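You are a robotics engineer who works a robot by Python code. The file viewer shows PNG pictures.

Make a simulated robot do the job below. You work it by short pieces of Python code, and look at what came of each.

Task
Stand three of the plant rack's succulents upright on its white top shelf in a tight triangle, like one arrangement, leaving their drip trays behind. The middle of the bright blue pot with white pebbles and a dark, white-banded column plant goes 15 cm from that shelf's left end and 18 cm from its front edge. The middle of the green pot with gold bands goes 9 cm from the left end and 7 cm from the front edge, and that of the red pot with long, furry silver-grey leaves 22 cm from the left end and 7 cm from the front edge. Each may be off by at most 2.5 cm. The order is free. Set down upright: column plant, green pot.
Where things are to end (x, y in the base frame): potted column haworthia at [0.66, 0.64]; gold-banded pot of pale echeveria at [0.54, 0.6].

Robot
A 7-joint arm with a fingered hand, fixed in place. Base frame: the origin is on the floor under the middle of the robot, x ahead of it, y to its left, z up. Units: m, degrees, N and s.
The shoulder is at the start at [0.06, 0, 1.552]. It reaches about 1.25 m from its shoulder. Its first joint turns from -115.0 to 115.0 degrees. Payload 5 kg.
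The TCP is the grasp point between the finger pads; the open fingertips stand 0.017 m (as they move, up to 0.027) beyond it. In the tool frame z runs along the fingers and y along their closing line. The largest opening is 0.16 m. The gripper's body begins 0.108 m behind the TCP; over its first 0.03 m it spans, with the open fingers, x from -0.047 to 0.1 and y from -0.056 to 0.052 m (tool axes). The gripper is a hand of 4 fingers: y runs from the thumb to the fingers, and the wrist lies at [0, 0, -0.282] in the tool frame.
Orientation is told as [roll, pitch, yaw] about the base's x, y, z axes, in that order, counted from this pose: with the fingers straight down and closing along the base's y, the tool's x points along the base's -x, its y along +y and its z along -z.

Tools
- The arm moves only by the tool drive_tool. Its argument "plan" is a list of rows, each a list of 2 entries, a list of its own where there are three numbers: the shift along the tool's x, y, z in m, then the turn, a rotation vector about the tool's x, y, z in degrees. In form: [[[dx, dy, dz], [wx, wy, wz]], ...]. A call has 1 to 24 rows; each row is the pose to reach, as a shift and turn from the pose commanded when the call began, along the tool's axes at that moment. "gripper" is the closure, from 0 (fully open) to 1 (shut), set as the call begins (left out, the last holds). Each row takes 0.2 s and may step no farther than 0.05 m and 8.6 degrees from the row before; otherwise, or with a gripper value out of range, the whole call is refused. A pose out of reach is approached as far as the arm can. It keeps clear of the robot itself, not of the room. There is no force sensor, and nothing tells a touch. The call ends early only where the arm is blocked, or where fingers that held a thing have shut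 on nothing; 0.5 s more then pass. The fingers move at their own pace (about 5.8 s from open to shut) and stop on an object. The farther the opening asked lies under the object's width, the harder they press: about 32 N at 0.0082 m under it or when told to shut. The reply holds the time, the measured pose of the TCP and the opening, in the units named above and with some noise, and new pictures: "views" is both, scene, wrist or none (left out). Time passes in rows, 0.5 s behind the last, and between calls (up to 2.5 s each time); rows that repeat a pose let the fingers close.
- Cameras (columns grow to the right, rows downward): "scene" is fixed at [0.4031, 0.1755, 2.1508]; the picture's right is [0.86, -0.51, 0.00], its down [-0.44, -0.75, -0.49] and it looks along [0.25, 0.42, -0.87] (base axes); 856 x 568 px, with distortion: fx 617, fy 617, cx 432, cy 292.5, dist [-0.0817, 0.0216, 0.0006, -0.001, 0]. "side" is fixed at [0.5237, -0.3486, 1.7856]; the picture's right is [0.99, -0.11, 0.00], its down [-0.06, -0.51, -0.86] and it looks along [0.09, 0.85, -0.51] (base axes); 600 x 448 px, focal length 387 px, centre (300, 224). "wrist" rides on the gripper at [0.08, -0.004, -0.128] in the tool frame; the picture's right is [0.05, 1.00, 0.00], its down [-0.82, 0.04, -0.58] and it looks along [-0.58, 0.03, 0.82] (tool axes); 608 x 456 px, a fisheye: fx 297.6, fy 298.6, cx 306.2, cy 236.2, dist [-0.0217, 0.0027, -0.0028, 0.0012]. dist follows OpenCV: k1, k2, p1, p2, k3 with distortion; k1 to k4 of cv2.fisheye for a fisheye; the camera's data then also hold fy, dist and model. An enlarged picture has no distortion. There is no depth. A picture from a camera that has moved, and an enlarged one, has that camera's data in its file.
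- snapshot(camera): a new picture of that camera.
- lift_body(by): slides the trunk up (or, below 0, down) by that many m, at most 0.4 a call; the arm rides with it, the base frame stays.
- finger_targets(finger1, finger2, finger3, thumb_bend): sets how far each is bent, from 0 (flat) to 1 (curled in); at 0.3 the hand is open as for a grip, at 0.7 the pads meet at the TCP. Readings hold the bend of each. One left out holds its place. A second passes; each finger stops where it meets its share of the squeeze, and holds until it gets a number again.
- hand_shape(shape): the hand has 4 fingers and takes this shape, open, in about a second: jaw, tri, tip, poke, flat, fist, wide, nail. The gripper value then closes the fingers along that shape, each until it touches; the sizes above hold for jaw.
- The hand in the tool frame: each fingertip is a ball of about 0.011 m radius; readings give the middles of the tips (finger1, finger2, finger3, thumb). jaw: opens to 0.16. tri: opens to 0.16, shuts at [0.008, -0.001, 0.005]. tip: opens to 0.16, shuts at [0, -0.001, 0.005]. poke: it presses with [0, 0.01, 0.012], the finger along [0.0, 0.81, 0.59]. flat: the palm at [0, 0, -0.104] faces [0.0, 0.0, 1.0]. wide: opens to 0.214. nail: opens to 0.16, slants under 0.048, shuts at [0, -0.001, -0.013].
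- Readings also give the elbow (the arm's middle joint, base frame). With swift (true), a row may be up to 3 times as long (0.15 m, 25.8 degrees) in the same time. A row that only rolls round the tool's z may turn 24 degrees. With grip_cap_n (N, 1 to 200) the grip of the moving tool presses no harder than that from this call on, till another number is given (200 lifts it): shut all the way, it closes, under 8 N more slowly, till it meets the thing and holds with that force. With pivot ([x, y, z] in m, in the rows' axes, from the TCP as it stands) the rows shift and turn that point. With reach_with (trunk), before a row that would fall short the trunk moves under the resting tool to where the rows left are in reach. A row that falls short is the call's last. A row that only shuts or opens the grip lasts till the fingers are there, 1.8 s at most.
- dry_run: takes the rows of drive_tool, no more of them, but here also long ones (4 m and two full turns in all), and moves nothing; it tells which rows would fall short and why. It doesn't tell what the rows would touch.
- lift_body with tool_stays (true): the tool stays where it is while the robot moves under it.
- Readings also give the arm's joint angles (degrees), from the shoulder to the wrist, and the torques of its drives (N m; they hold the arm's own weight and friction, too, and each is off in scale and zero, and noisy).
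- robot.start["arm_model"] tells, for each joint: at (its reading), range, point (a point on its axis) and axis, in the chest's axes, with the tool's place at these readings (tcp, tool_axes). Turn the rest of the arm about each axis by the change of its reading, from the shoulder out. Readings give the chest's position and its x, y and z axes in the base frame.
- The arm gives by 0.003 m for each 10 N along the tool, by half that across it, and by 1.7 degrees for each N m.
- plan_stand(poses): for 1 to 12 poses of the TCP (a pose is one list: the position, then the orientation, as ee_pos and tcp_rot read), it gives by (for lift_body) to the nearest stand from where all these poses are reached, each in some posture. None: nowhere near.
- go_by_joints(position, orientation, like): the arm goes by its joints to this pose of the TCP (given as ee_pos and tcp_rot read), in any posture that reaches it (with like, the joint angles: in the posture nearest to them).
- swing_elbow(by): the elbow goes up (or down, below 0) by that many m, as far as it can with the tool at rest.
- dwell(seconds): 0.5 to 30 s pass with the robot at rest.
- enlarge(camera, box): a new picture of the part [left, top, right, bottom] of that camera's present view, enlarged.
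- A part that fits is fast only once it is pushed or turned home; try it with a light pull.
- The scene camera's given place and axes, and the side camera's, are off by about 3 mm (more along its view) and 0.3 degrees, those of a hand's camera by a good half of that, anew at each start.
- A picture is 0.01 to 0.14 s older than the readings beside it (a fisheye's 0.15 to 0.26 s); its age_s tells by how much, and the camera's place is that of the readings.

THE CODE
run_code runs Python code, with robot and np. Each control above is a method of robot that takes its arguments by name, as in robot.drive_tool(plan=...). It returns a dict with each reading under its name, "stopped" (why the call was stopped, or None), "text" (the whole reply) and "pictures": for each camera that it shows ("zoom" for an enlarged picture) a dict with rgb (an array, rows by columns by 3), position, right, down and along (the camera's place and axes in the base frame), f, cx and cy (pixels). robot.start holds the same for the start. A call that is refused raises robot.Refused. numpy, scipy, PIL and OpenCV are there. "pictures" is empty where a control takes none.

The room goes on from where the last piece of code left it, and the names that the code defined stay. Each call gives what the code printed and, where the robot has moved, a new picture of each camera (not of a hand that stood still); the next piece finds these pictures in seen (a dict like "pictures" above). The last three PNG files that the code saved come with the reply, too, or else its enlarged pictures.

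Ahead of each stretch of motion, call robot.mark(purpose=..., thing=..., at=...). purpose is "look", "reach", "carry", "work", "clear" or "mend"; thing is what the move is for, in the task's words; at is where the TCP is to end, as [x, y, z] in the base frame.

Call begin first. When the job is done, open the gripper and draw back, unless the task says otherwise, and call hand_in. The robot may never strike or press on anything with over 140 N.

Request:
begin()

```text
The code runs in /workdir/runs/start0.
time_s: 0.0
ee_pos: [0.2998, 0.5639, 1.5649]
tcp_rot: [0.0, 0.0, 0.1]
gripper_width: 0.1599
shape: jaw
bend: [0.3, 0.3, 0.3, 0.3]
fingertips: [[0.0297, 0.0897, 0.0068], [-0.0004, 0.0898, 0.0066], [-0.0301, 0.0901, 0.0068], [0.0006, -0.0917, 0.004]]
joint angles: [-61.0, 16.6, 7.2, 100.8, -2.3, 62.8, -21.0]
joint torques: [-0.97, -27.49, -2.2, -14.61, -0.15, 0.13, -0.12]
elbow: [0.1457, 0.1635, 2.016]
trunk travel left (down, up): [-0.907, 0.083]
chest position: [0.0, 0.0017, 1.5516]
chest axes: [[1.0, 0.0, 0.0], [0.0, 1.0, -0.0003], [0.0, 0.0003, 1.0]]
at 0 s; pictures: scene, wrist, side
```

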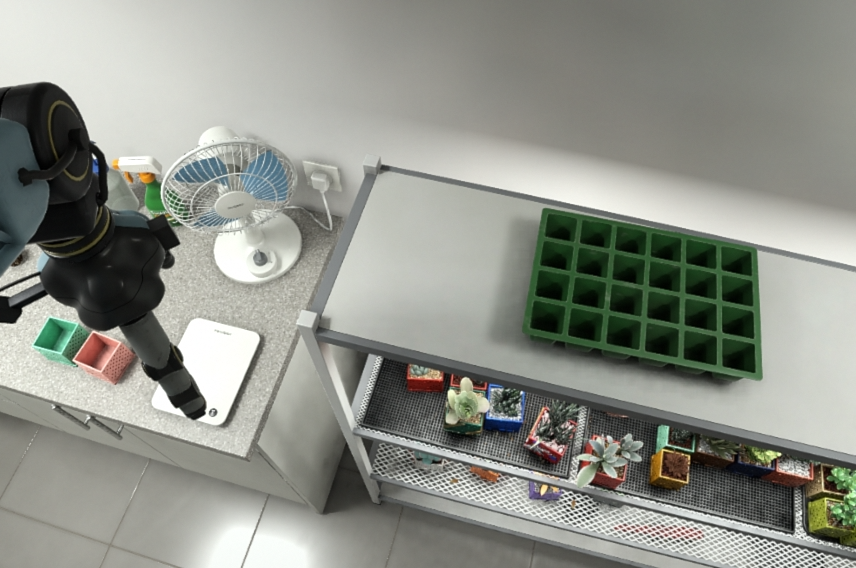

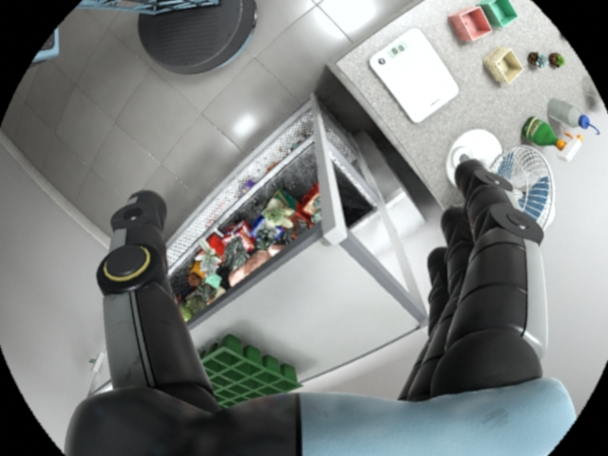

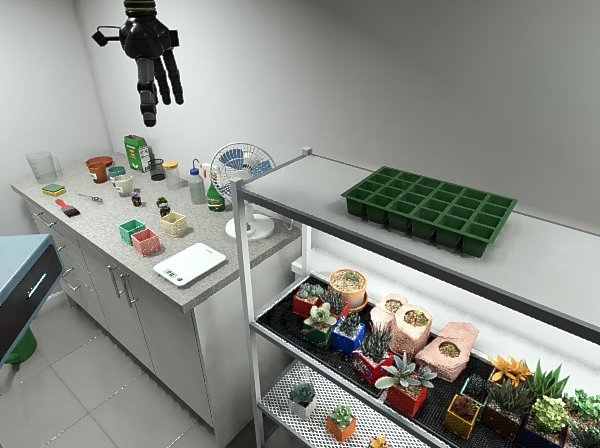

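```python
import json
from PIL import Image
s=robot.start
print({k:v for k,v in s.items() if k not in('pictures','text')})
for k,p in s['pictures'].items():
    print(k,{a:b for a,b in p.items() if a!='rgb'})
z1=robot.enlarge(camera='side',box=[270,250,470,440])
z2=robot.enlarge(camera='scene',box=[390,340,670,520])
for k,p in z1['pictures'].items():
    print(k,{a:b for a,b in p.items() if a!='rgb'},p['rgb'].shape)
Image.fromarray(z1['pictures']['zoom']['rgb']).save('a.png')
Image.fromarray(z2['pictures']['zoom']['rgb']).save('b.png')
```

```text
{'stopped': None, 'time_s': 0.0, 'ee_pos': [0.2998, 0.5639, 1.5649], 'tcp_rot': [0.0, 0.0, 0.1], 'gripper_width': 0.1599, 'shape': 'jaw', 'bend': [0.3, 0.3, 0.3, 0.3], 'fingertips': [[0.0297, 0.0897, 0.0068], [-0.0004, 0.0898, 0.0066], [-0.0301, 0.0901, 0.0068], [0.0006, -0.0917, 0.004]], 'joint angles': [-61.0, 16.6, 7.2, 100.8, -2.3, 62.8, -21.0], 'joint torques': [-0.97, -27.49, -2.2, -14.61, -0.15, 0.13, -0.12], 'elbow': [0.1457, 0.1635, 2.016], 'trunk travel left (down, up)': [-0.907, 0.083], 'chest position': [0.0, 0.0017, 1.5516], 'chest axes': [[1.0, 0.0, 0.0], [0.0, 1.0, -0.0003], [0.0, 0.0003, 1.0]], 'arm_model': {'at': [-60.98, 16.56, 7.23, 100.81, -2.31, 62.76, -21.04], 'range': [[-112.0, 112.0], [-18.0, 155.0], [-147.0, 147.0], [2.0, 147.0], [-164.0, 164.0], [-115.0, 115.0], [-172.0, 172.0]], 'point': [[0.06, -0.0004, -0.0999], [0.06, -0.0005, 0.0001], [0.0807, 0.0368, 0.1436], [0.1442, 0.1624, 0.4664], [0.2, 0.3026, 0.4373], [0.3, 0.5627, 0.294], [0.3, 0.5627, 0.224]], 'axis': [[0.0, 0.0003, -1.0], [-0.8744, 0.4851, 0.0001], [0.1383, 0.249, 0.9586], [-0.926, 0.3759, 0.0359], [0.3192, 0.83, -0.4574], [-0.9333, 0.359, 0.0002], [0.0, 0.0004, -1.0]], 'slides': [False, False, False, False, False, False, False], 'tcp':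 [0.3, 0.5628, 0.0123], 'tool_axes': [[-1.0, 0.0, 0.0], [0.0, 1.0, 0.0004], [0.0, 0.0004, -1.0]]}}
scene {'position': array([0.4031, 0.1755, 2.1508]), 'right': array([ 0.8612, -0.5083,  0.    ]), 'down': array([-0.4428, -0.7502, -0.4911]), 'along': array([ 0.2496,  0.4229, -0.8711]), 'f': 617.0, 'cx': 432.0, 'cy': 292.5, 'fy': 617.0, 'dist': array([-0.0817,  0.0216,  0.0006, -0.001 ,  0.    ]), 'model': 'radial', 'age_s': 0.032}
wrist {'position': array([0.2192, 0.5599, 1.6923]), 'right': array([-5.150e-02,  9.987e-01,  9.000e-04]), 'down': array([0.816 , 0.0416, 0.5765]), 'along': array([ 0.5757,  0.0305, -0.8171]), 'f': 297.6, 'cx': 306.2, 'cy': 236.2, 'fy': 298.6, 'dist': array([-0.0217,  0.0027, -0.0028,  0.0012]), 'model': 'fisheye', 'age_s': 0.219}
side {'position': array([ 0.5237, -0.3486,  1.7856]), 'right': array([ 0.9942, -0.1075,  0.    ]), 'down': array([-0.0551, -0.5093, -0.8588]), 'along': array([ 0.0923,  0.8538, -0.5123]), 'f': 387.0, 'cx': 300.0, 'cy': 224.0, 'age_s': 0.05}
zoom {'position': array([ 0.5237, -0.3486,  1.7856]), 'right': array([ 0.9942, -0.1075,  0.    ]), 'down': array([-0.0551, -0.5093, -0.8588]), 'along': array([ 0.0923,  0.8538, -0.5123]), 'f': 912.6, 'cx': 134.9, 'cy': -61.3, 'age_s': 0.05} (448, 600, 3)
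at 0 s; pictures: a.png, b.png
```

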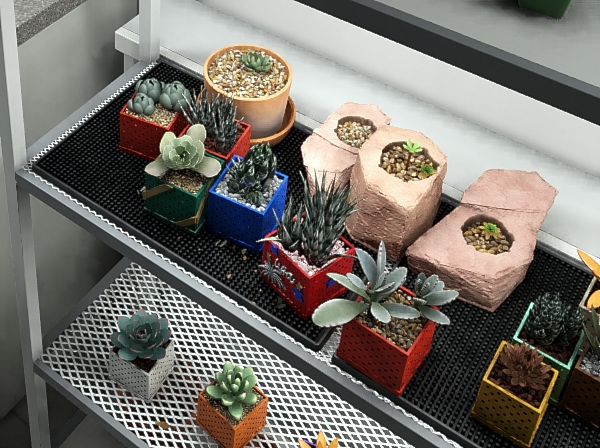

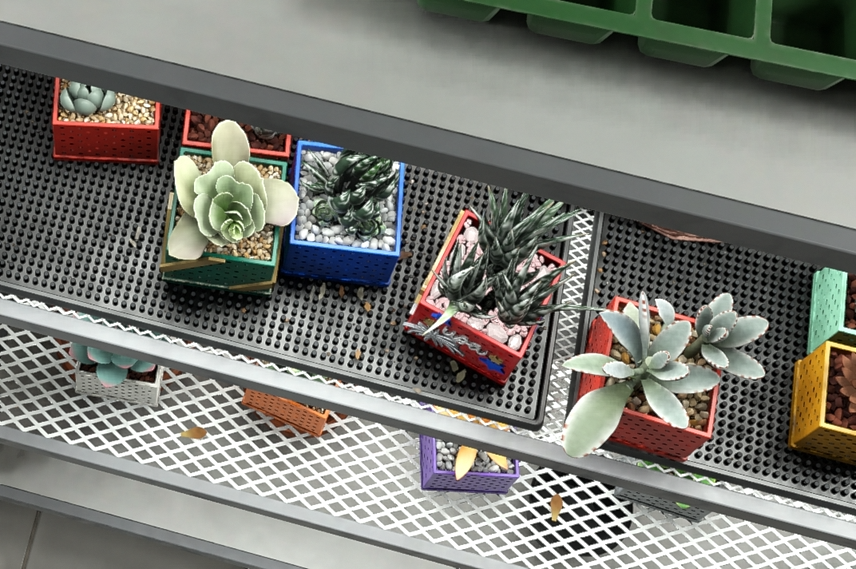

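```python
import cv2
from scipy.spatial.transform import Rotation as Rot
def zoom(cam,box,name=None):
    z=robot.enlarge(camera=cam,box=box)['pictures']['zoom']
    if name: Image.fromarray(z['rgb']).save(name)
    return z
def ray(p,u,v):
    fx=p['f'];fy=p.get('fy',fx)
    K=np.array([[fx,0,p['cx']],[0,fy,p['cy']],[0,0,1.]])
    pt=np.array([[[u,v]]],float)
    m=p.get('model')
    if m=='fisheye': x,y=cv2.fisheye.undistortPoints(pt,K,np.array(p['dist'],float))[0,0]
    elif m=='radial': x,y=cv2.undistortPoints(pt,K,np.array(p['dist'],float))[0,0]
    else: x,y=(u-p['cx'])/fx,(v-p['cy'])/fy
    d=x*np.array(p['right'])+y*np.array(p['down'])+np.array(p['along'])
    return np.array(p['position'],float),d/np.linalg.norm(d)
def proj(p,P):
    P=np.atleast_2d(np.array(P,float))-np.array(p['position'])
    C=np.stack([P@np.array(p['right']),P@np.array(p['down']),P@np.array(p['along'])],1)
    fx=p['f'];fy=p.get('fy',fx)
    K=np.array([[fx,0,p['cx']],[0,fy,p['cy']],[0,0,1.]])
    m=p.get('model')
    if m=='fisheye': return cv2.fisheye.projectPoints(C[:,None,:],np.zeros(3),np.zeros(3),K,np.array(p['dist'],float))[0][:,0]
    if m=='radial': return cv2.projectPoints(C,np.zeros(3),np.zeros(3),K,np.array(p['dist'],float))[0][:,0]
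    return np.stack([fx*C[:,0]/C[:,2]+p['cx'],fy*C[:,1]/C[:,2]+p['cy']],1)
def tri(*obs):
    A=np.zeros((3,3));b=np.zeros(3);rs=[]
    for p,u,v in obs:
        o,d=ray(p,u,v);M=np.eye(3)-np.outer(d,d);A+=M;b+=M@o;rs.append((o,M))
    X=np.linalg.solve(A,b)
    return X,[round(float(np.linalg.norm(M@(X-o))),4) for o,M in rs]
def onz(p,u,v,z):
    o,d=ray(p,u,v);return o+d*(z-o[2])/d[2]
np.set_printoptions(precision=4,suppress=True)
sA=zoom('side',[285,280,385,355],'a.png')
sB=zoom('side',[345,325,465,415],'b.png')
cA=zoom('scene',[395,355,538,450],'c.png')
```

```text
at 0 s; pictures: a.png, b.png, c.png
```

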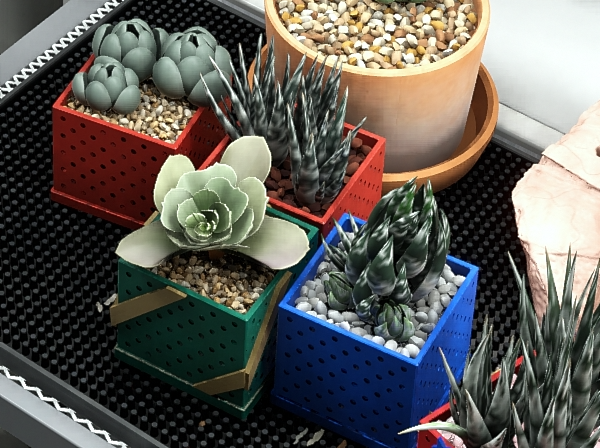

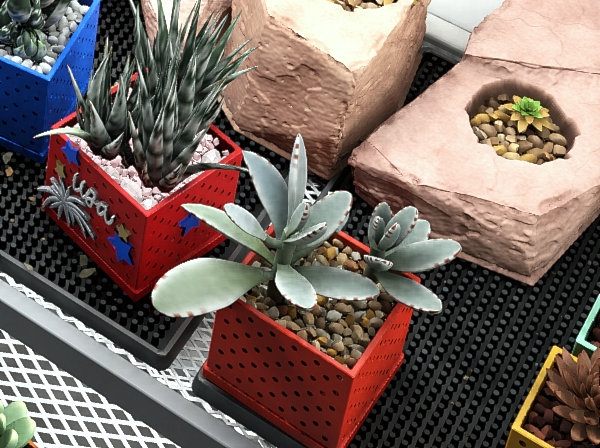

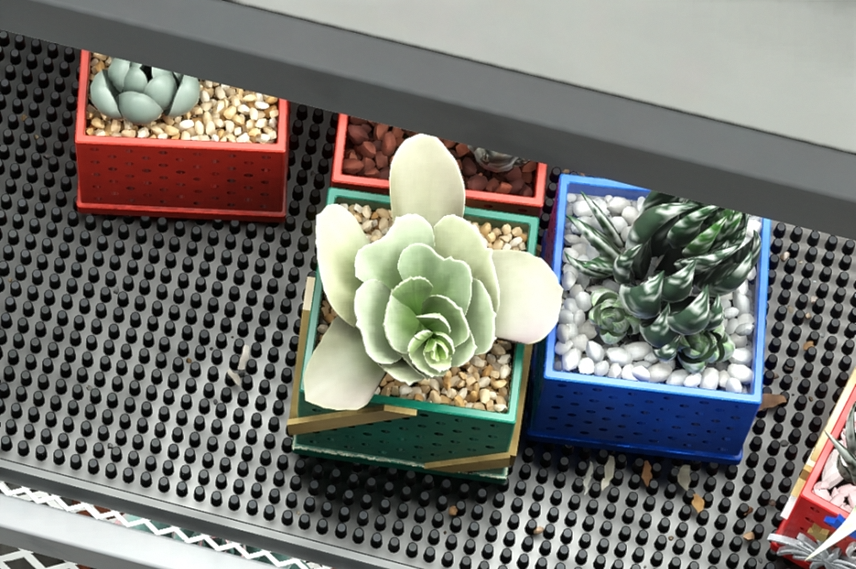

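```python
cB=zoom('scene',[515,400,658,495],'a.png')
cC=zoom('scene',[250,140,550,360],'b.png')
sC=zoom('side',[215,130,375,250],'c.png')
```

```text
at 0 s; pictures: a.png, b.png, c.png
```

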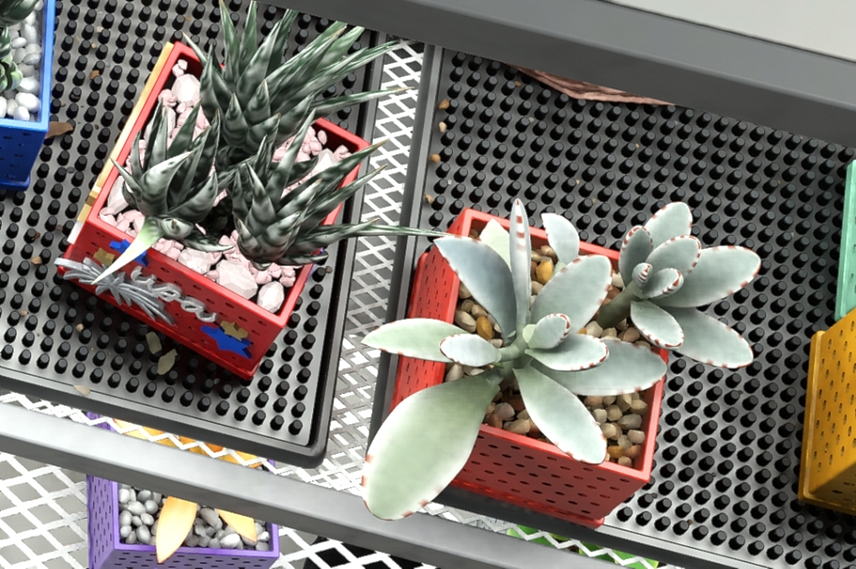

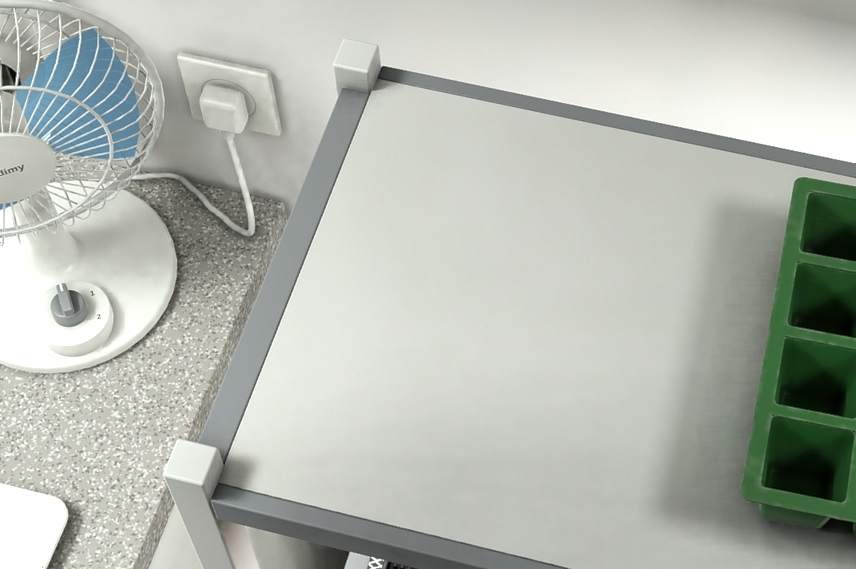

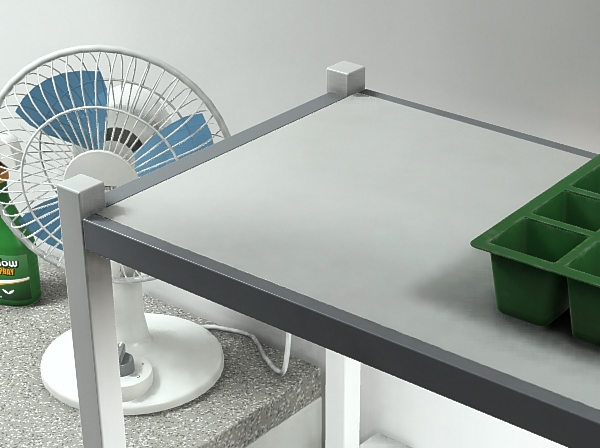

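```python
def T(n,*o):
    X,r=tri(*o);print(n,X,r);return X
bFL=T('blue FL',(sA,279,304),(cA,544,377))
bFR=T('blue FR',(sA,416,366),(cA,762,402))
bBL=T('blue BL',(sA,347,212),(cA,560,174))
print('blue BR',onz(sA,478,267,bFR[2]))
bFLb=T('blue FL tray bottom',(sA,271,405),(cA,528,440))
gFR=T('green FR',(sA,246,321),(cA,516,422))
gBR=T('green BR',(sA,319,229),(cA,538,217))
print('green BL',onz(cA,328,187,gFR[2]))
print('green FL',onz(sA,118,259,gFR[2]))
T('green FR tray',(sA,245,420),(cA,507,482))
T('green FL tray',(sA,114,355),(cA,293,454))
rFR=T('red FR',(sB,351,376),(cB,649,480))
print('red BL',onz(cB,465,208,rFR[2]))
T('red FR tray',(sB,339,455),(cB,600,526))
T('usa FR',(sB,147,216),(cB,283,326))
T('usa FL',(sB,52,127),(cB,85,220))
T('usa BR',(sB,242,150),(cB,371,143))
T('r1 FL',(sA,53,107),(cA,76,141))
T('r1 FR',(sA,174,150),(cA,287,150))
T('r2 FR',(sA,324,223),(cA,543,205))
# posts
T('post FL top FL',(sC,57,185),(cC,164,475))
T('post FL top FR',(sC,78,192),(cC,204,486))
T('post FL top BR',(sC,104,182),(cC,217,448))
T('post FL top BL',(sC,82,174),(cC,178,439))
T('post BL top FL',(sC,327,68),(cC,334,63))
T('post BL top FR',(sC,347,73),(cC,369,70))
T('post BL top BR',(sC,365,66),(cC,378,45))
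T('shelf inner BL',(sC,350,96),(cC,371,91))
T('front rail top outer',(sC,84,220),(cC,211,500))
```

```text
blue FL [0.7022 0.4587 0.9258] [0.0027, 0.0027]
blue FR [0.7615 0.4132 0.9251] [0.002, 0.002]
blue BL [0.7483 0.5184 0.9251] [0.0032, 0.0032]
blue BR [0.8096 0.474  0.9251]
blue FL tray bottom [0.7013 0.4585 0.8543] [0.0024, 0.0024]
green FR [0.6848 0.4504 0.9249] [0.0021, 0.0021]
green BR [0.7324 0.5091 0.9241] [0.0025, 0.0025]
green BL [0.6715 0.5559 0.9249]
green FL [0.6292 0.4992 0.9249]
green FR tray [0.6862 0.449  0.8558] [0.0025, 0.0025]
green FL tray [0.6247 0.4964 0.8584] [0.0025, 0.0025]
red FR [0.8662 0.2109 0.9268] [0.0024, 0.0024]
red BL [0.868  0.3161 0.9268]
red FR tray [0.867  0.2091 0.8642] [0.0044, 0.0044]
usa FR [0.7922 0.3155 0.925 ] [0.0027, 0.0027]
usa FL [0.7553 0.3806 0.9242] [0.003, 0.003]
usa BR [0.8563 0.3514 0.9269] [0.0023, 0.0023]
r1 FL [0.6052 0.6173 0.9236] [0.002, 0.002]
r1 FR [0.6674 0.5756 0.9244] [0.0012, 0.0012]
r2 FR [0.7356 0.5115 0.9258] [0.0023, 0.0023]
post FL top FL [0.4379 0.6155 1.3573] [0.0015, 0.0015]
post FL top FR [0.454  0.5965 1.3597] [0.0012, 0.0012]
post FL top BR [0.4711 0.6156 1.3579] [0.0018, 0.0018]
post FL top BL [0.4547 0.6323 1.3575] [0.002, 0.002]
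post BL top FL [0.6579 0.8338 1.3583] [0.0008, 0.0008]
post BL top FR [0.6735 0.8153 1.3601] [0.0001, 0.0001]
post BL top BR [0.6902 0.8321 1.3593] [0.0013, 0.0013]
shelf inner BL [0.6751 0.8164 1.3385] [0.0016, 0.0016]
front rail top outer [0.4556 0.5988 1.3366] [0.0018, 0.0018]
at 0 s; pictures: none, as the robot has not moved
```

```python
hA=zoom('side',[60,0,240,135],'a.png')
hB=zoom('scene',[0,150,420,430],'b.png')
sD=zoom('side',[230,170,600,448],'c.png')
```

```text
at 0 s; pictures: a.png, b.png, c.png
```

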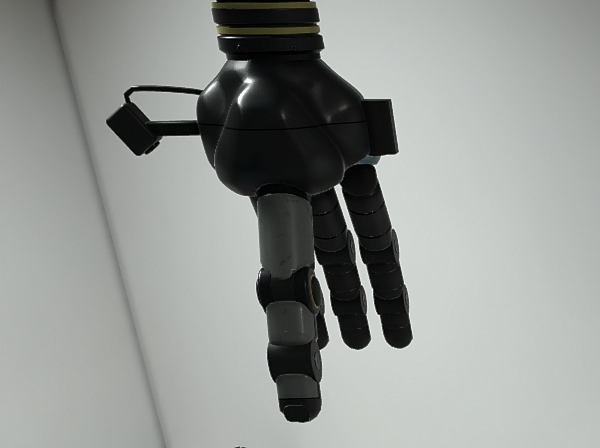

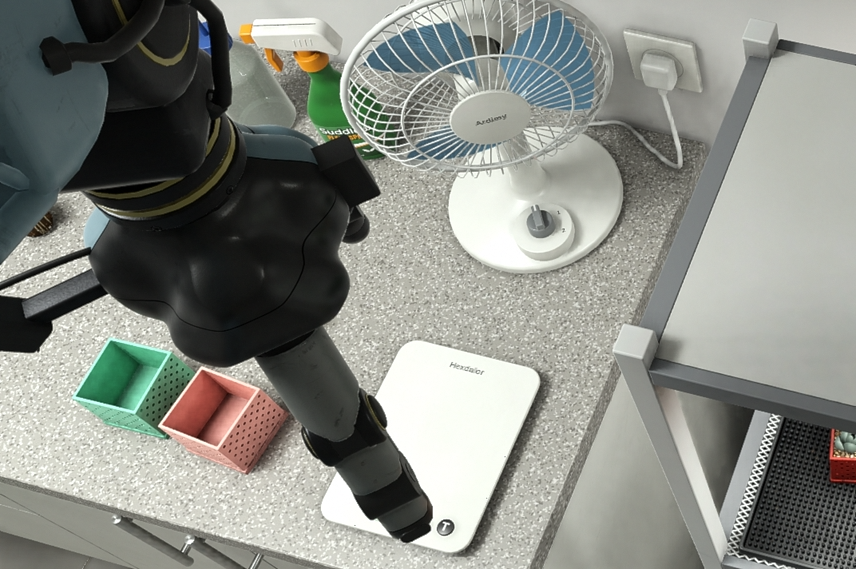

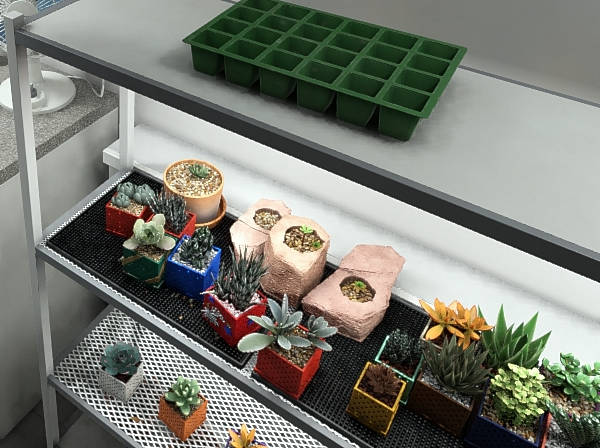

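```python
S0=robot.start['pictures']
# front rail direction
zt=1.338
a=onz(cC,211,500,zt); b=onz(cC,520,566,zt)
cD=zoom('scene',[560,330,856,530],'a.png')
print(a,b)
O=np.array([0.4379,0.6155,0]); ang=np.radians(44.8)
V=np.array([np.cos(ang),np.sin(ang),0]);U=np.array([V[1],-V[0],0]);Z=np.array([0,0,1.])
def rk(P): P=np.array(P)-O; return np.array([P@U,P@V,P[...,2]]).T
def bs(u,v,z): return O+u*U+v*V+z*Z
def T(n,*o):
    X,r=tri(*o);print(n,X,rk(X),r);return X
for n,P in dict(bFL=bFL,bFR=bFR,bBL=bBL,gFR=gFR,gBR=gBR,rFR=rFR).items(): print(n,rk(P))
print('targets',rk([0.66,0.64,0]),rk([0.54,0.6,0]))
T('g centre',(sA,201,219),(cA,434,352))
T('g leaf back',(sA,252,136),(cA,421,134))
T('g leaf right',(sA,309,245),(cA,561,298))
T('g leaf FL',(sA,117,251),(cA,306,399))
T('g leaf BL',(sA,174,155),(cA,328,205))
T('r big leaf tip',(sB,154,303),(cB,375,513))
T('r left leaf tip',(sB,183,206),(cB,362,342))
T('r BL leaf tip',(sB,243,151),(cB,434,240))
T('r back leaf tip',(sB,299,134),(cB,517,199))
T('r BR leaf tip',(sB,348,193),(cB,607,258))
T('r right leaf tip',(sB,379,292),(cB,666,367))
T('r front leaf tip',(sB,312,306),(cB,602,461))
T('r2 tip a',(sB,460,246),(cB,759,260))
T('r2 tip b',(sB,441,308),(cB,752,360))
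T('r2 tip c',(sB,385,203),(cB,683,203))
T('usa tip',(sB,248,170),(cB,445,235))
T('usa tip FL',(sB,34,137),(cB,91,284))
T('yellow FL',(sD,349,385),(cD,onz(cB,815,333,0.925)[0]*0+0,0)) if False else None
print('yellow BL',rk(onz(sB,556,346,0.925)))
```

```text
[0.4537 0.5977 1.338 ] [0.5846 0.4732 1.338 ]
bFL [0.2974 0.0771 0.9258]
bFR [0.3716 0.0871 0.9251]
bBL [0.2876 0.1518 0.9251]
gFR [0.2911 0.0589 0.9249]
gBR [0.283  0.134  0.9241]
rFR [0.5889 0.0188 0.9268]
targets [0.1391 0.1749 0.    ] [0.0829 0.0615 0.    ]
g centre [0.6641 0.4739 0.9723] [0.2599 0.0607 0.9723] [0.0028, 0.0028]
g leaf back [0.7037 0.5462 0.9574] [0.2365 0.1398 0.9574] [0.0012, 0.0012]
g leaf right [0.718  0.474  0.9487] [0.2978 0.099  0.9487] [0.0038, 0.0038]
g leaf FL [0.625  0.4907 0.9384] [0.2204 0.0448 0.9384] [0.0027, 0.0027]
g leaf BL [0.6627 0.5418 0.9525] [0.2107 0.1076 0.9525] [0.0007, 0.0007]
r big leaf tip [0.7749 0.248  0.9458] [ 0.4982 -0.0198  0.9458] [0.0027, 0.0027]
r left leaf tip [0.8016 0.294  0.958 ] [0.4845 0.0315 0.958 ] [0.0031, 0.0031]
r BL leaf tip [0.835  0.3066 0.9808] [0.499  0.0641 0.9808] [0.0029, 0.0029]
r back leaf tip [0.8613 0.3018 0.9958] [0.5209 0.0794 0.9958] [0.0027, 0.0027]
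r BR leaf tip [0.8785 0.2723 0.9845] [0.554  0.0708 0.9845] [0.0023, 0.0023]
r right leaf tip [0.885  0.236  0.9544] [0.5843 0.0498 0.9544] [0.003, 0.003]
r front leaf tip [0.8429 0.2222 0.968 ] [0.5645 0.0103 0.968 ] [0.0038, 0.0038]
r2 tip a [0.9289 0.2471 0.9688] [0.6074 0.0888 0.9688] [0.003, 0.003]
r2 tip b [0.9111 0.2231 0.9555] [0.6119 0.0593 0.9555] [0.0033, 0.0033]
r2 tip c [0.9085 0.275  0.9732] [0.5733 0.094  0.9732] [0.0054, 0.0054]
usa tip [0.8425 0.3078 0.9648] [0.5034 0.0703 0.9648] [0.0005, 0.0005]
usa tip FL [0.7386 0.3581 0.944 ] [0.3945 0.032  0.944 ] [0.0029, 0.0029]
yellow BL [0.6627 0.1027 0.925 ]
at 0 s; pictures: a.png
```

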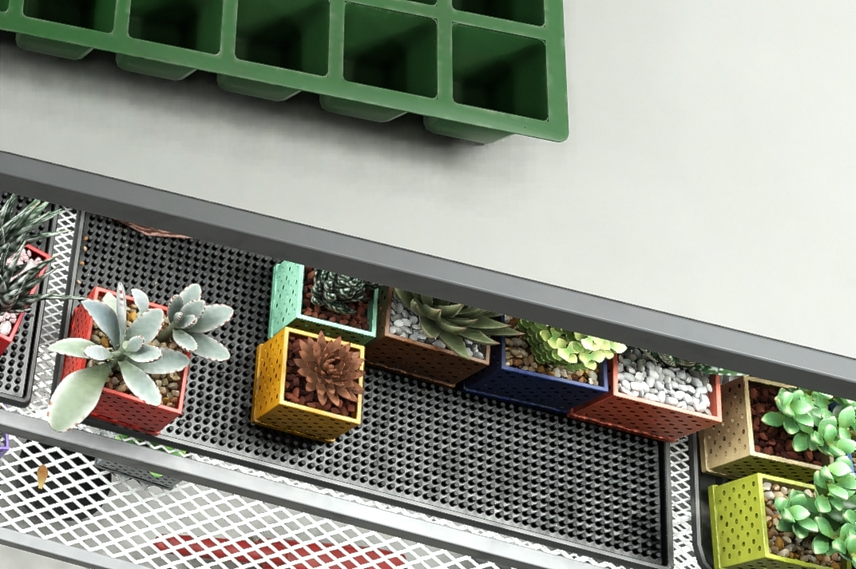

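```python
wA=zoom('wrist',[225,170,335,255],'a.png')
wB=zoom('wrist',[160,210,270,295],'b.png')
sE=zoom('side',[440,330,600,448],'c.png')
print({a:b for a,b in wA.items() if a!='rgb'})
```

```text
{'position': array([0.2192, 0.5599, 1.6923]), 'right': array([-0.0515,  0.9987,  0.0009]), 'down': array([0.816 , 0.0416, 0.5765]), 'along': array([ 0.5757,  0.0305, -0.8171]), 'f': 1582.4, 'cx': 451.6, 'cy': 436.0, 'age_s': 0.219}
at 0 s; pictures: a.png, b.png, c.png
```

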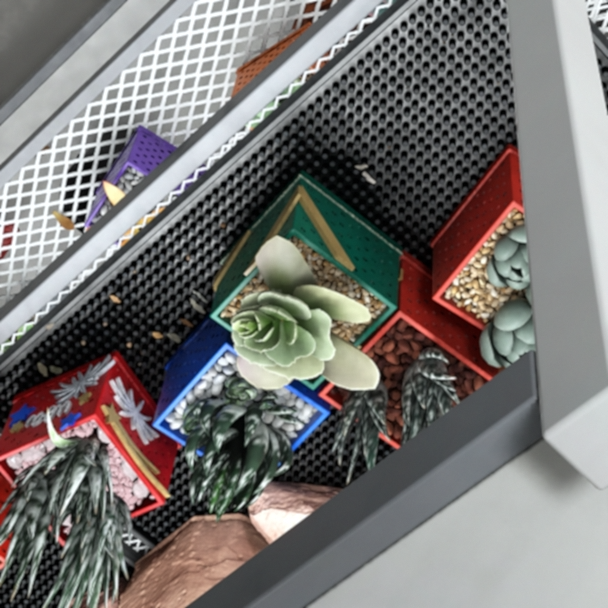

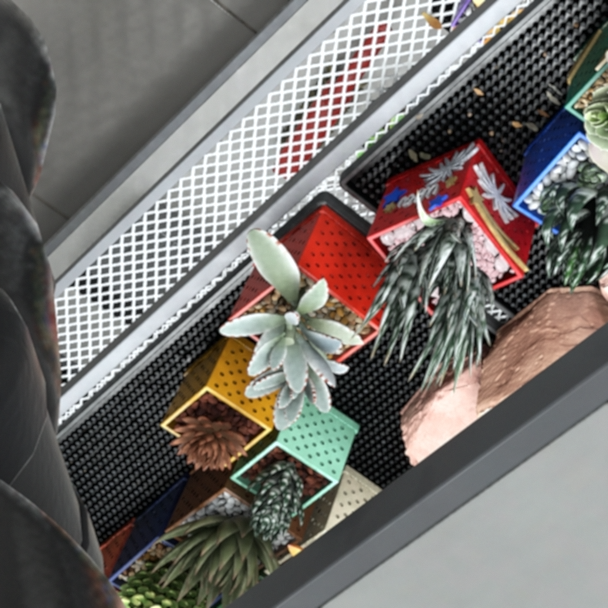

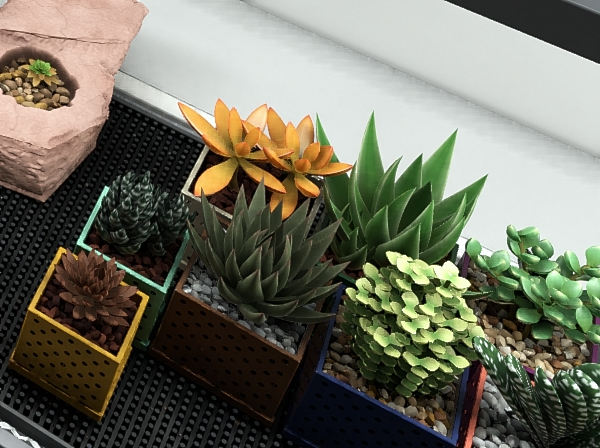

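```python
wC=zoom('wrist',[305,205,445,345],'a.png')
wD=zoom('wrist',[440,0,540,95],'b.png')
sF=zoom('side',[105,195,205,270],'c.png')
```

```text
at 0 s; pictures: a.png, b.png, c.png
```

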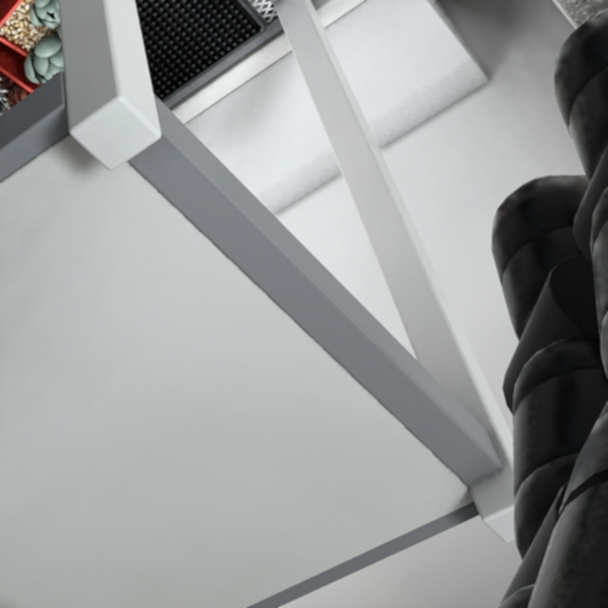

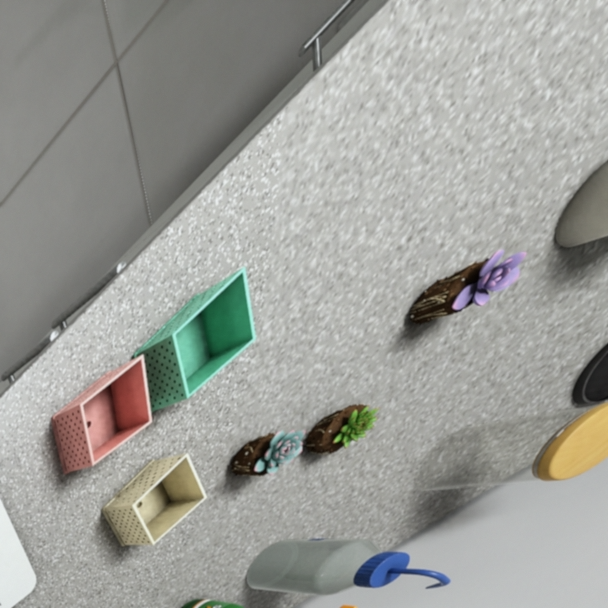

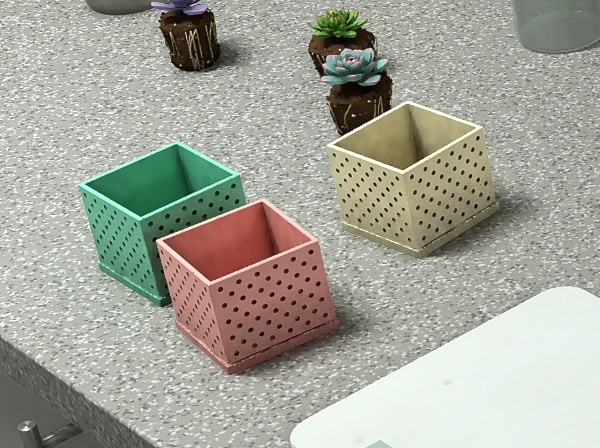

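```python
from scipy.optimize import least_squares
feats={
'bFL':[(sA,279,304),(cA,544,377),(wA,228,345)],
'bFR':[(sA,416,366),(cA,762,402),(wA,152,425)],
'bBL':[(sA,347,212),(cA,560,174),(wA,331,412)],
'gFR':[(sA,246,321),(cA,516,422),(wA,210,316)],
'gBL':[(cA,328,187),(wA,398,306)],
'gBR':[(sA,319,229),(cA,538,217)],
'gFLt':[(sA,114,355),(cA,293,454),(wA,302,172)],
'gc':[(sA,201,219),(cA,434,352),(wA,247,329)],
'rFR':[(sB,351,376),(cB,649,480)],
'rBL':[(cB,465,208),(wB,381,331)],
'uFR':[(sB,147,216),(cB,283,326),(wB,368,237)],
'uFL':[(sB,52,127),(cB,85,220),(wB,463,198)],
'r1FL':[(sA,53,107),(cA,76,141)],
'r1FR':[(sA,174,150),(cA,287,150),(wA,433,297)],
'pFL':[(sC,57,185),(cC,164,475),(wC,119,96)],
'pFR':[(sC,78,192),(cC,204,486),(wC,70,133)],
'pBR':[(sC,104,182),(cC,217,448),(wC,111,170)],
'pBL':[(sC,82,174),(cC,178,439),(wC,161,135)],
'qFR':[(sC,347,73),(cC,369,70),(wC,483,518)],
'qBR':[(sC,365,66),(cC,378,45),(wC,505,542)],
'qFL':[(sC,327,68),(cC,334,63)],
'pkFL':[(sF,156,241),(hB,159,425),(wD,143,355)],
'pkFR':[(sF,210,285),(hB,218,452),(wD,79,405)],
'pkBR':[(sF,319,238),(hB,258,392),(wD,92,467)],
'pkBL':[(sF,264,199),(hB,202,367),(wD,152,422)],
'mFL':[(sF,79,185),(hB,73,398),(wD,245,267)],
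'mBL':[(sF,178,142),(hB,110,339),(wD,256,339)],
'mBR':[(sF,241,175),(hB,171,353),(wD,188,398)],
'mFR':[(sF,141,220),(hB,135,414),(wD,173,334)],
}
def camid(p):
    pos=np.array(p['position'])
    if np.linalg.norm(pos-S0['scene']['position'])<1e-3: return 0
    if np.linalg.norm(pos-S0['side']['position'])<1e-3: return 1
    return 2
def adj(p,c):
    # c: 6 numbers in camera axes
    B=np.stack([p['right'],p['down'],p['along']],1)
    B2=B@Rot.from_rotvec(c[3:]).as_matrix()
    q=dict(p);q['position']=np.array(p['position'])+B@c[:3];q['right'],q['down'],q['along']=B2.T
    return q
names=list(feats)
X0=np.array([tri(*feats[n])[0] for n in names])
sig=np.array([[.003,.003,.005]+[np.radians(.3)]*3]*2+[[.0018,.0018,.003]+[np.radians(.2)]*3])
def res(x):
    C=x[:18].reshape(3,6);X=x[18:].reshape(-1,3);r=[(C/sig).ravel()]
    for n,P in zip(names,X):
        for p,u,v in feats[n]:
            r.append((proj(adj(p,C[camid(p)]),P)[0]-[u,v])/1.3)
    d=dict(zip(names,X))
    for grp in (['pFL','pFR','pBR','pBL','qFR','qBR','qFL'],['bFL','bFR','bBL','gFR','gBL','gBR','uFR','uFL','r1FL','r1FR'],['pkFL','pkFR','pkBR','pkBL','mFL','mBL','mBR','mFR']):
        z=np.array([d[k][2] for k in grp]);r.append((z-z.mean())/0.001)
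    return np.concatenate(r)
sol=least_squares(res,np.r_[np.zeros(18),X0.ravel()],loss='soft_l1',x_scale=0.003)
CAL=sol.x[:18].reshape(3,6);PX=dict(zip(names,sol.x[18:].reshape(-1,3)))
print(CAL[:,:3],np.degrees(CAL[:,3:]),np.sqrt(np.mean(sol.fun**2)))
def A(p): return adj(p,CAL[camid(p)])
for n in names: print(n,PX[n],tri(*[(A(p),u,v) for p,u,v in feats[n]])[1])
```

```text
[[ 0.0018  0.0002  0.0009]
 [-0.0004  0.0011  0.0024]
 [ 0.0002  0.0001 -0.0024]] [[-0.0387 -0.0408 -0.1685]
 [ 0.0112 -0.1353  0.0958]
 [-0.0574 -0.0714  0.0755]] 0.6065130482672694
bFL [0.7003 0.4569 0.9284] [0.0002, 0.0007, 0.0009]
bFR [0.7594 0.4112 0.9283] [0.0005, 0.0005, 0.0002]
bBL [0.7454 0.5161 0.928 ] [0.0009, 0.0006, 0.0003]
gFR [0.6829 0.448  0.9283] [0.0003, 0.0003, 0.0001]
gBL [0.6715 0.5534 0.9281] [0.0002, 0.0002]
gBR [0.7299 0.5066 0.9276] [0.0001, 0.0001]
gFLt [0.6229 0.4939 0.8621] [0.0001, 0.0007, 0.0008]
gc [0.6625 0.4727 0.9736] [0.0006, 0.0011, 0.0007]
rFR [0.8642 0.2104 0.9293] [0.0005, 0.0005]
rBL [0.8673 0.3148 0.9321] [0.0001, 0.0001]
uFR [0.7899 0.3141 0.928 ] [0.0002, 0.0001, 0.0002]
uFL [0.7529 0.3788 0.9278] [0.0005, 0.0011, 0.0014]
r1FL [0.6031 0.6137 0.9277] [0.0001, 0.0001]
r1FR [0.6656 0.5726 0.9277] [0.0009, 0.0012, 0.0003]
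pFL [0.4372 0.6121 1.3585] [0.0002, 0.0003, 0.0002]
pFR [0.4535 0.5957 1.359 ] [0.0004, 0.0008, 0.0007]
pBR [0.4701 0.6127 1.3587] [0.0004, 0.0003, 0.0001]
pBL [0.4535 0.6293 1.3584] [0.0007, 0.0005, 0.0002]
qFR [0.6716 0.8137 1.3586] [0.0012, 0.0017, 0.0011]
qBR [0.6882 0.8295 1.3589] [0.0001, 0.0004, 0.0004]
qFL [0.6562 0.8313 1.3586] [0.0006, 0.0006]
pkFL [0.0046 0.9824 0.979 ] [0.0011, 0.0012, 0.0004]
pkFR [0.0518 0.9234 0.9794] [0.0007, 0.0009, 0.0004]
pkBR [0.1093 0.9707 0.9797] [0.001, 0.0027, 0.0018]
pkBL [0.0622 1.0285 0.979 ] [0.0005, 0.0005, 0.0003]
mFL [-0.0663  1.0611  0.979 ] [0.0007, 0.0009, 0.0002]
mBL [-0.015   1.1136  0.979 ] [0.0003, 0.0006, 0.0006]
mBR [0.0386 1.0629 0.9789] [0.0005, 0.0005, 0.0003]
mFR [-0.013   1.0097  0.979 ] [0.0004, 0.0002, 0.0005]
at 0 s; pictures: none, as the robot has not moved
```

```python
O=np.array([0.4366,0.6123,0]); ang=np.radians(45.0)
V=np.array([np.cos(ang),np.sin(ang),0]);U=np.array([V[1],-V[0],0])
def T(n,*o):
    X,r=tri(*[(A(p),u,v) for p,u,v in o]);print(n,X,rk(X),r);return X
for n in ['bFL','bFR','bBL','gFR','gBL','gBR','gFLt','rFR','rBL','uFR','uFL','r1FL','r1FR','pFL','pFR','pBR','qFL','qBR']: print(n,rk(PX[n]))
print('targets',rk([0.66,0.64,0]),rk([0.54,0.6,0]))
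T('shelf inner BL',(sC,350,96),(cC,371,91),(wC,469,489))
T('front rail top outer',(sC,84,220),(cC,211,500),(wC,66,106))
print('rail far', rk(onz(A(cD),856,370,1.338)), rk(onz(A(cD),856,355,1.338)), rk(onz(A(cD),0,151,1.338)))
def big(p,box,sc,name):
    im=Image.fromarray(p['rgb']).crop(box);im=im.resize((im.width*sc,im.height*sc),Image.LANCZOS)
    a=np.array(im).astype(float)/255; Image.fromarray((a**0.7*255).astype(np.uint8)).save(name)
sG=zoom('side',[298,302,372,357],'a.png')
sH=zoom('side',[368,350,458,420],'b.png')
cE=zoom('scene',[440,375,535,440],'c.png')
```

```text
bFL [0.2963 0.0766 0.9284]
bFR [0.3705 0.086  0.9283]
bBL [0.2864 0.1503 0.928 ]
gFR [0.2903 0.058  0.9283]
gBL [0.2078 0.1244 0.9281]
gBR [0.2821 0.1326 0.9276]
gFLt [0.2155 0.048  0.8621]
rFR [0.5866 0.0182 0.9293]
rBL [0.5149 0.0942 0.9321]
uFR [0.4607 0.0389 0.928 ]
uFL [0.3888 0.0586 0.9278]
r1FL [0.1167 0.1188 0.9277]
r1FR [0.19   0.1338 0.9277]
pFL [0.0005 0.0003 1.3585]
pFR [0.0237 0.0002 1.359 ]
pBR [0.0234 0.024  1.3587]
qFL [0.0004 0.3101 1.3586]
qBR [0.0243 0.3315 1.3589]
targets [0.1384 0.1776 0.    ] [0.0818 0.0644 0.    ]
shelf inner BL [0.6732 0.8137 1.3392] [0.0249 0.3097 1.3392] [0.0003, 0.0003, 0.0004]
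front rail top outer [0.4551 0.5955 1.3382] [0.025  0.0012 1.3382] [0.0004, 0.0007, 0.0007]
rail far [0.8004 0.004  1.338 ] [0.801  0.0117 1.338 ] [0.3822 0.0106 1.338 ]
at 0 s; pictures: a.png, b.png, c.png
```

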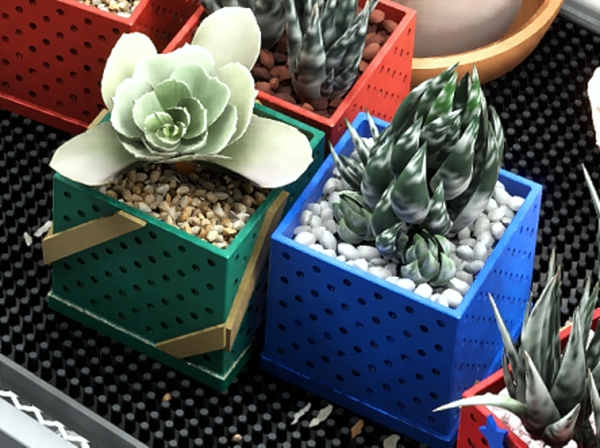

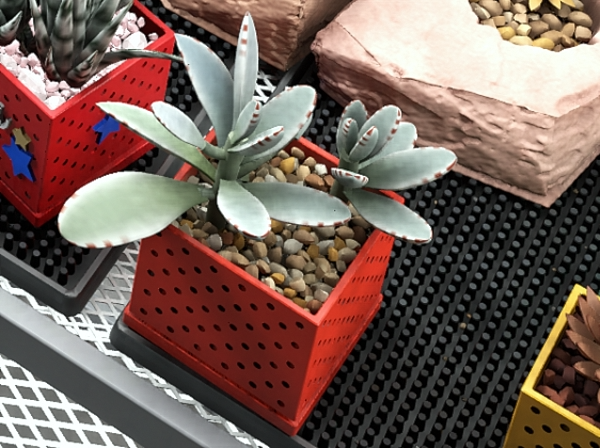

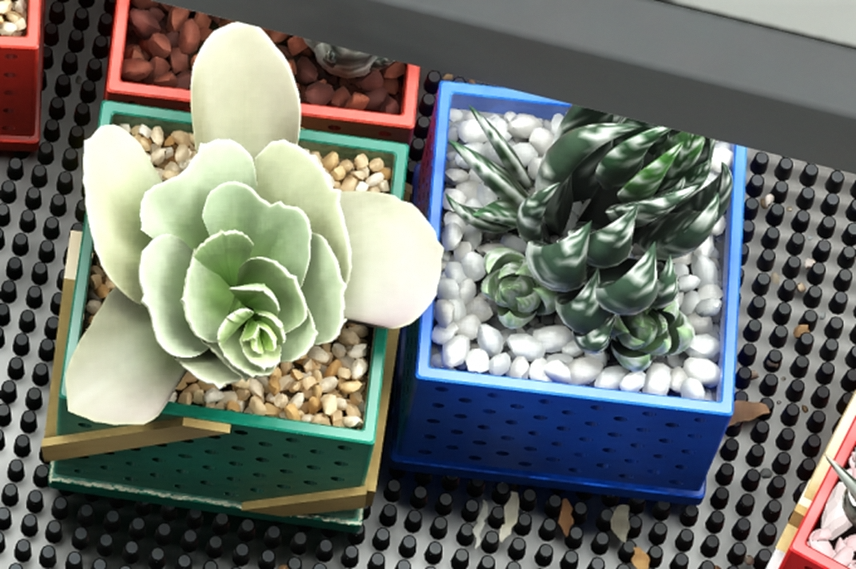

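```python
hC=zoom('scene',[0,60,260,340])
AM=robot.start['arm_model']
def fk(q,zc):
    R=np.eye(3);t=np.zeros(3);pts=[];axs=[]
    for i in range(7):
        p=R@np.array(AM['point'][i])+t;a=R@np.array(AM['axis'][i]);a/=np.linalg.norm(a)
        pts.append(p);axs.append(a)
        Ri=Rot.from_rotvec(a*np.radians(q[i]-AM['at'][i])).as_matrix()
        R=Ri@R;t=Ri@(t-p)+p
    off=np.array([0,0.0012,zc])
    return R@np.array(AM['tcp'])+t+off, R@np.array(AM['tool_axes']).T, np.array(pts)+off, np.array(axs)
P,R,pts,axs=fk(AM['at'],1.552);print(P,R,pts)
im=hC['rgb'].copy()
im=((im/255.)**0.6*255).astype(np.uint8)
def poly(im,p,Ps,col,closed=False):
    q=proj(p,Ps);cv2.polylines(im,[np.round(q*16).astype(np.int32)],closed,col,1,cv2.LINE_AA,4)
W=pts[5];a6=axs[5];e1=np.cross(a6,Z);th=np.linspace(0,2*np.pi,40)[:,None]
for off,col in((-0.04,(255,0,0)),(0,(0,255,0))):
    poly(im,A(hC),W+off*a6+0.04*(np.cos(th)*e1+np.sin(th)*Z),col)
poly(im,A(hC),[W-0.04*a6,W,P],(255,255,0))
Image.fromarray(im).save('a.png')
hD=zoom('side',[110,30,210,130]);im=((hD['rgb']/255.)**0.5*255).astype(np.uint8)
Image.fromarray(im).resize((1200,896),Image.LANCZOS).save('b.png')
hE=zoom('scene',[80,280,240,430]);im=((hE['rgb']/255.)**0.5*255).astype(np.uint8)
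Image.fromarray(im).save('c.png')
```

```text
[0.3    0.564  1.5643] [[-1.      0.      0.    ]
 [ 0.      1.      0.0004]
 [ 0.      0.0004 -1.    ]] [[0.06   0.0008 1.4521]
 [0.06   0.0007 1.5521]
 [0.0807 0.038  1.6956]
 [0.1442 0.1636 2.0184]
 [0.2    0.3038 1.9893]
 [0.3    0.5639 1.846 ]
 [0.3    0.5639 1.776 ]]
at 0 s; pictures: a.png, b.png, c.png
```

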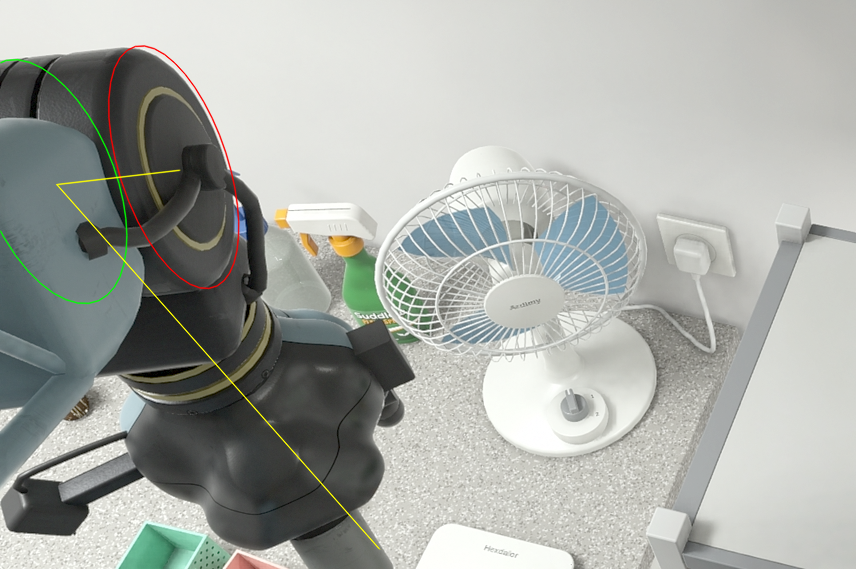

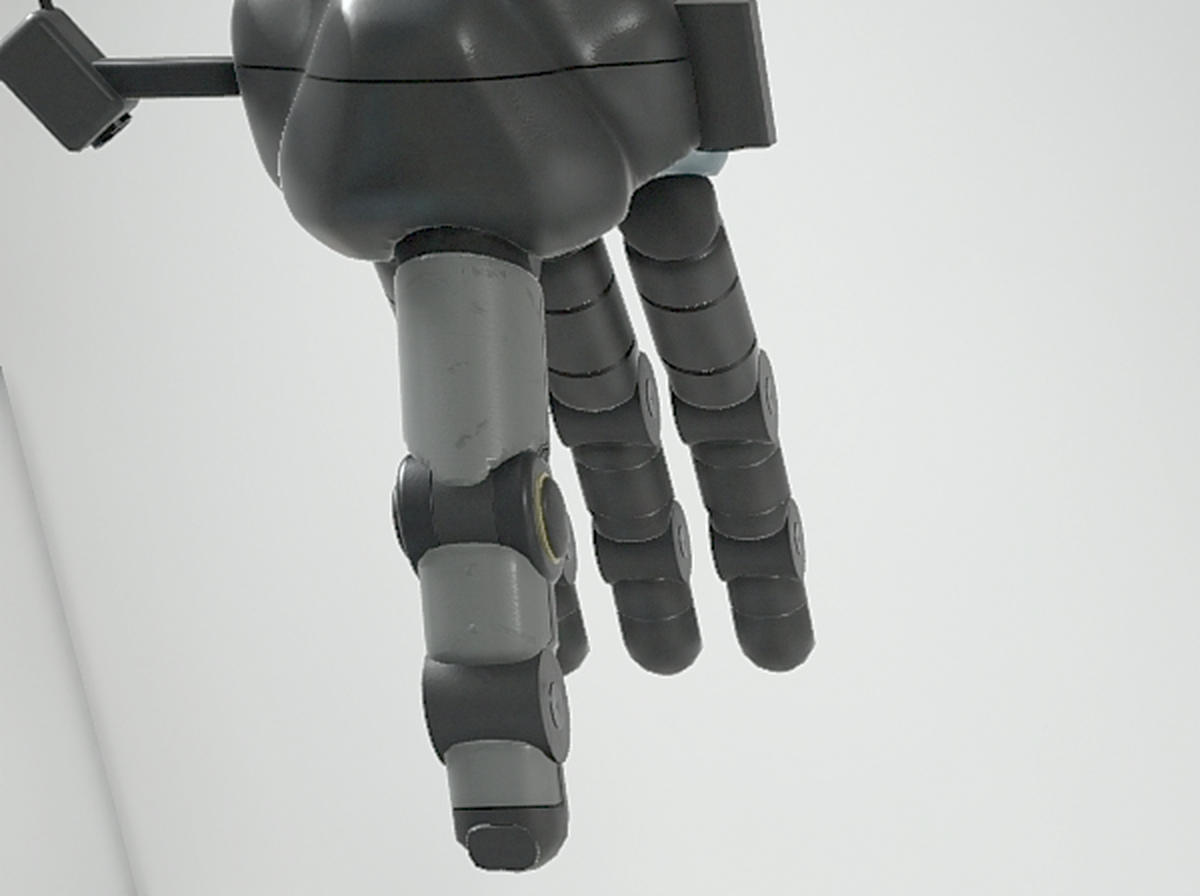

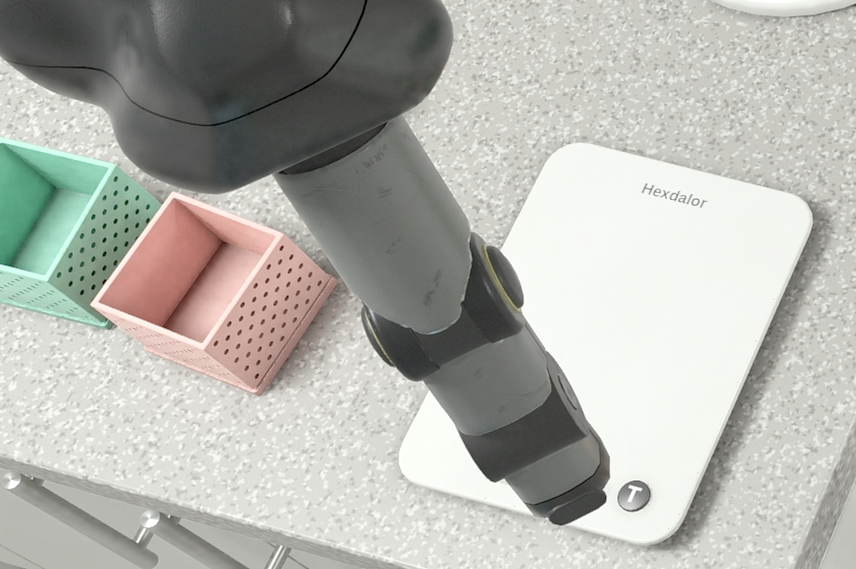

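```python
P0=np.array([0.3,0.564,1.5645]);R0=np.diag([-1.,1,-1])
def tl(X): return R0.T@(X-P0)
for n,o in dict(t2=[(hD,276,259),(hE,507,277)],t3=[(hD,278.5,356),(hE,568,388)]).items():
    X,r=tri(*[(A(p),u,v) for p,u,v in o]);print(n,tl(X),r)
def onx(p,u,v,x):
    o,d=ray(A(p),u,v);return o+d*(x-o[0])/d[0]
print('f pip',tl(onx(hD,385,200,0.3+0.043)),'f dip',tl(onx(hD,399,271,0.3+0.042)),'tip',tl(onx(hD,388,316,0.33)),'base',tl(onx(hD,335,105,0.33)))
print('thumb tip',tl(onx(hD,255,406,0.3)), 'thumb base',tl(onx(hD,234,135,0.3)))
print('--- blue plant')
T('b top',(sA,412,180),(wA,218,517))
T('b r',(sA,446,218),(cA,761,222))
T('b leaf1',(sA,334,221),(cA,570,217))
T('b leaf2',(sA,351,215),(cA,580,193))
T('b mid',(sA,392,236),(cA,663,273))
sI=zoom('side',[325,280,425,365],'a.png')
wE=zoom('wrist',[235,205,305,270],'b.png')
```

```text
t2 [-0.0164 -0.0685 -0.0549] [0.0001, 0.0001]
t3 [-0.0132 -0.0836 -0.0154] [0.0001, 0.0001]
f pip [-0.043   0.0713 -0.0559] f dip [-0.042   0.0855 -0.0172] tip [-0.03    0.0983  0.0093] base [-0.03    0.0489 -0.1047]
thumb tip [ 0.     -0.0892  0.0056] thumb base [ 0.     -0.0347 -0.1028]
--- blue plant
b top [0.7636 0.458  1.005 ] [0.3403 0.1221 1.005 ] [0.0019, 0.0019]
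b r [0.7791 0.4524 0.9821] [0.3553 0.1292 0.9821] [0.0001, 0.0001]
b leaf1 [0.7355 0.4972 0.9414] [0.2927 0.13   0.9414] [0.0002, 0.0002]
b leaf2 [0.7451 0.504  0.9377] [0.2948 0.1416 0.9377] [0.0006, 0.0006]
b mid [0.7504 0.4585 0.9656] [0.3307 0.1131 0.9656] [0.0048, 0.0048]
at 0 s; pictures: a.png, b.png
```

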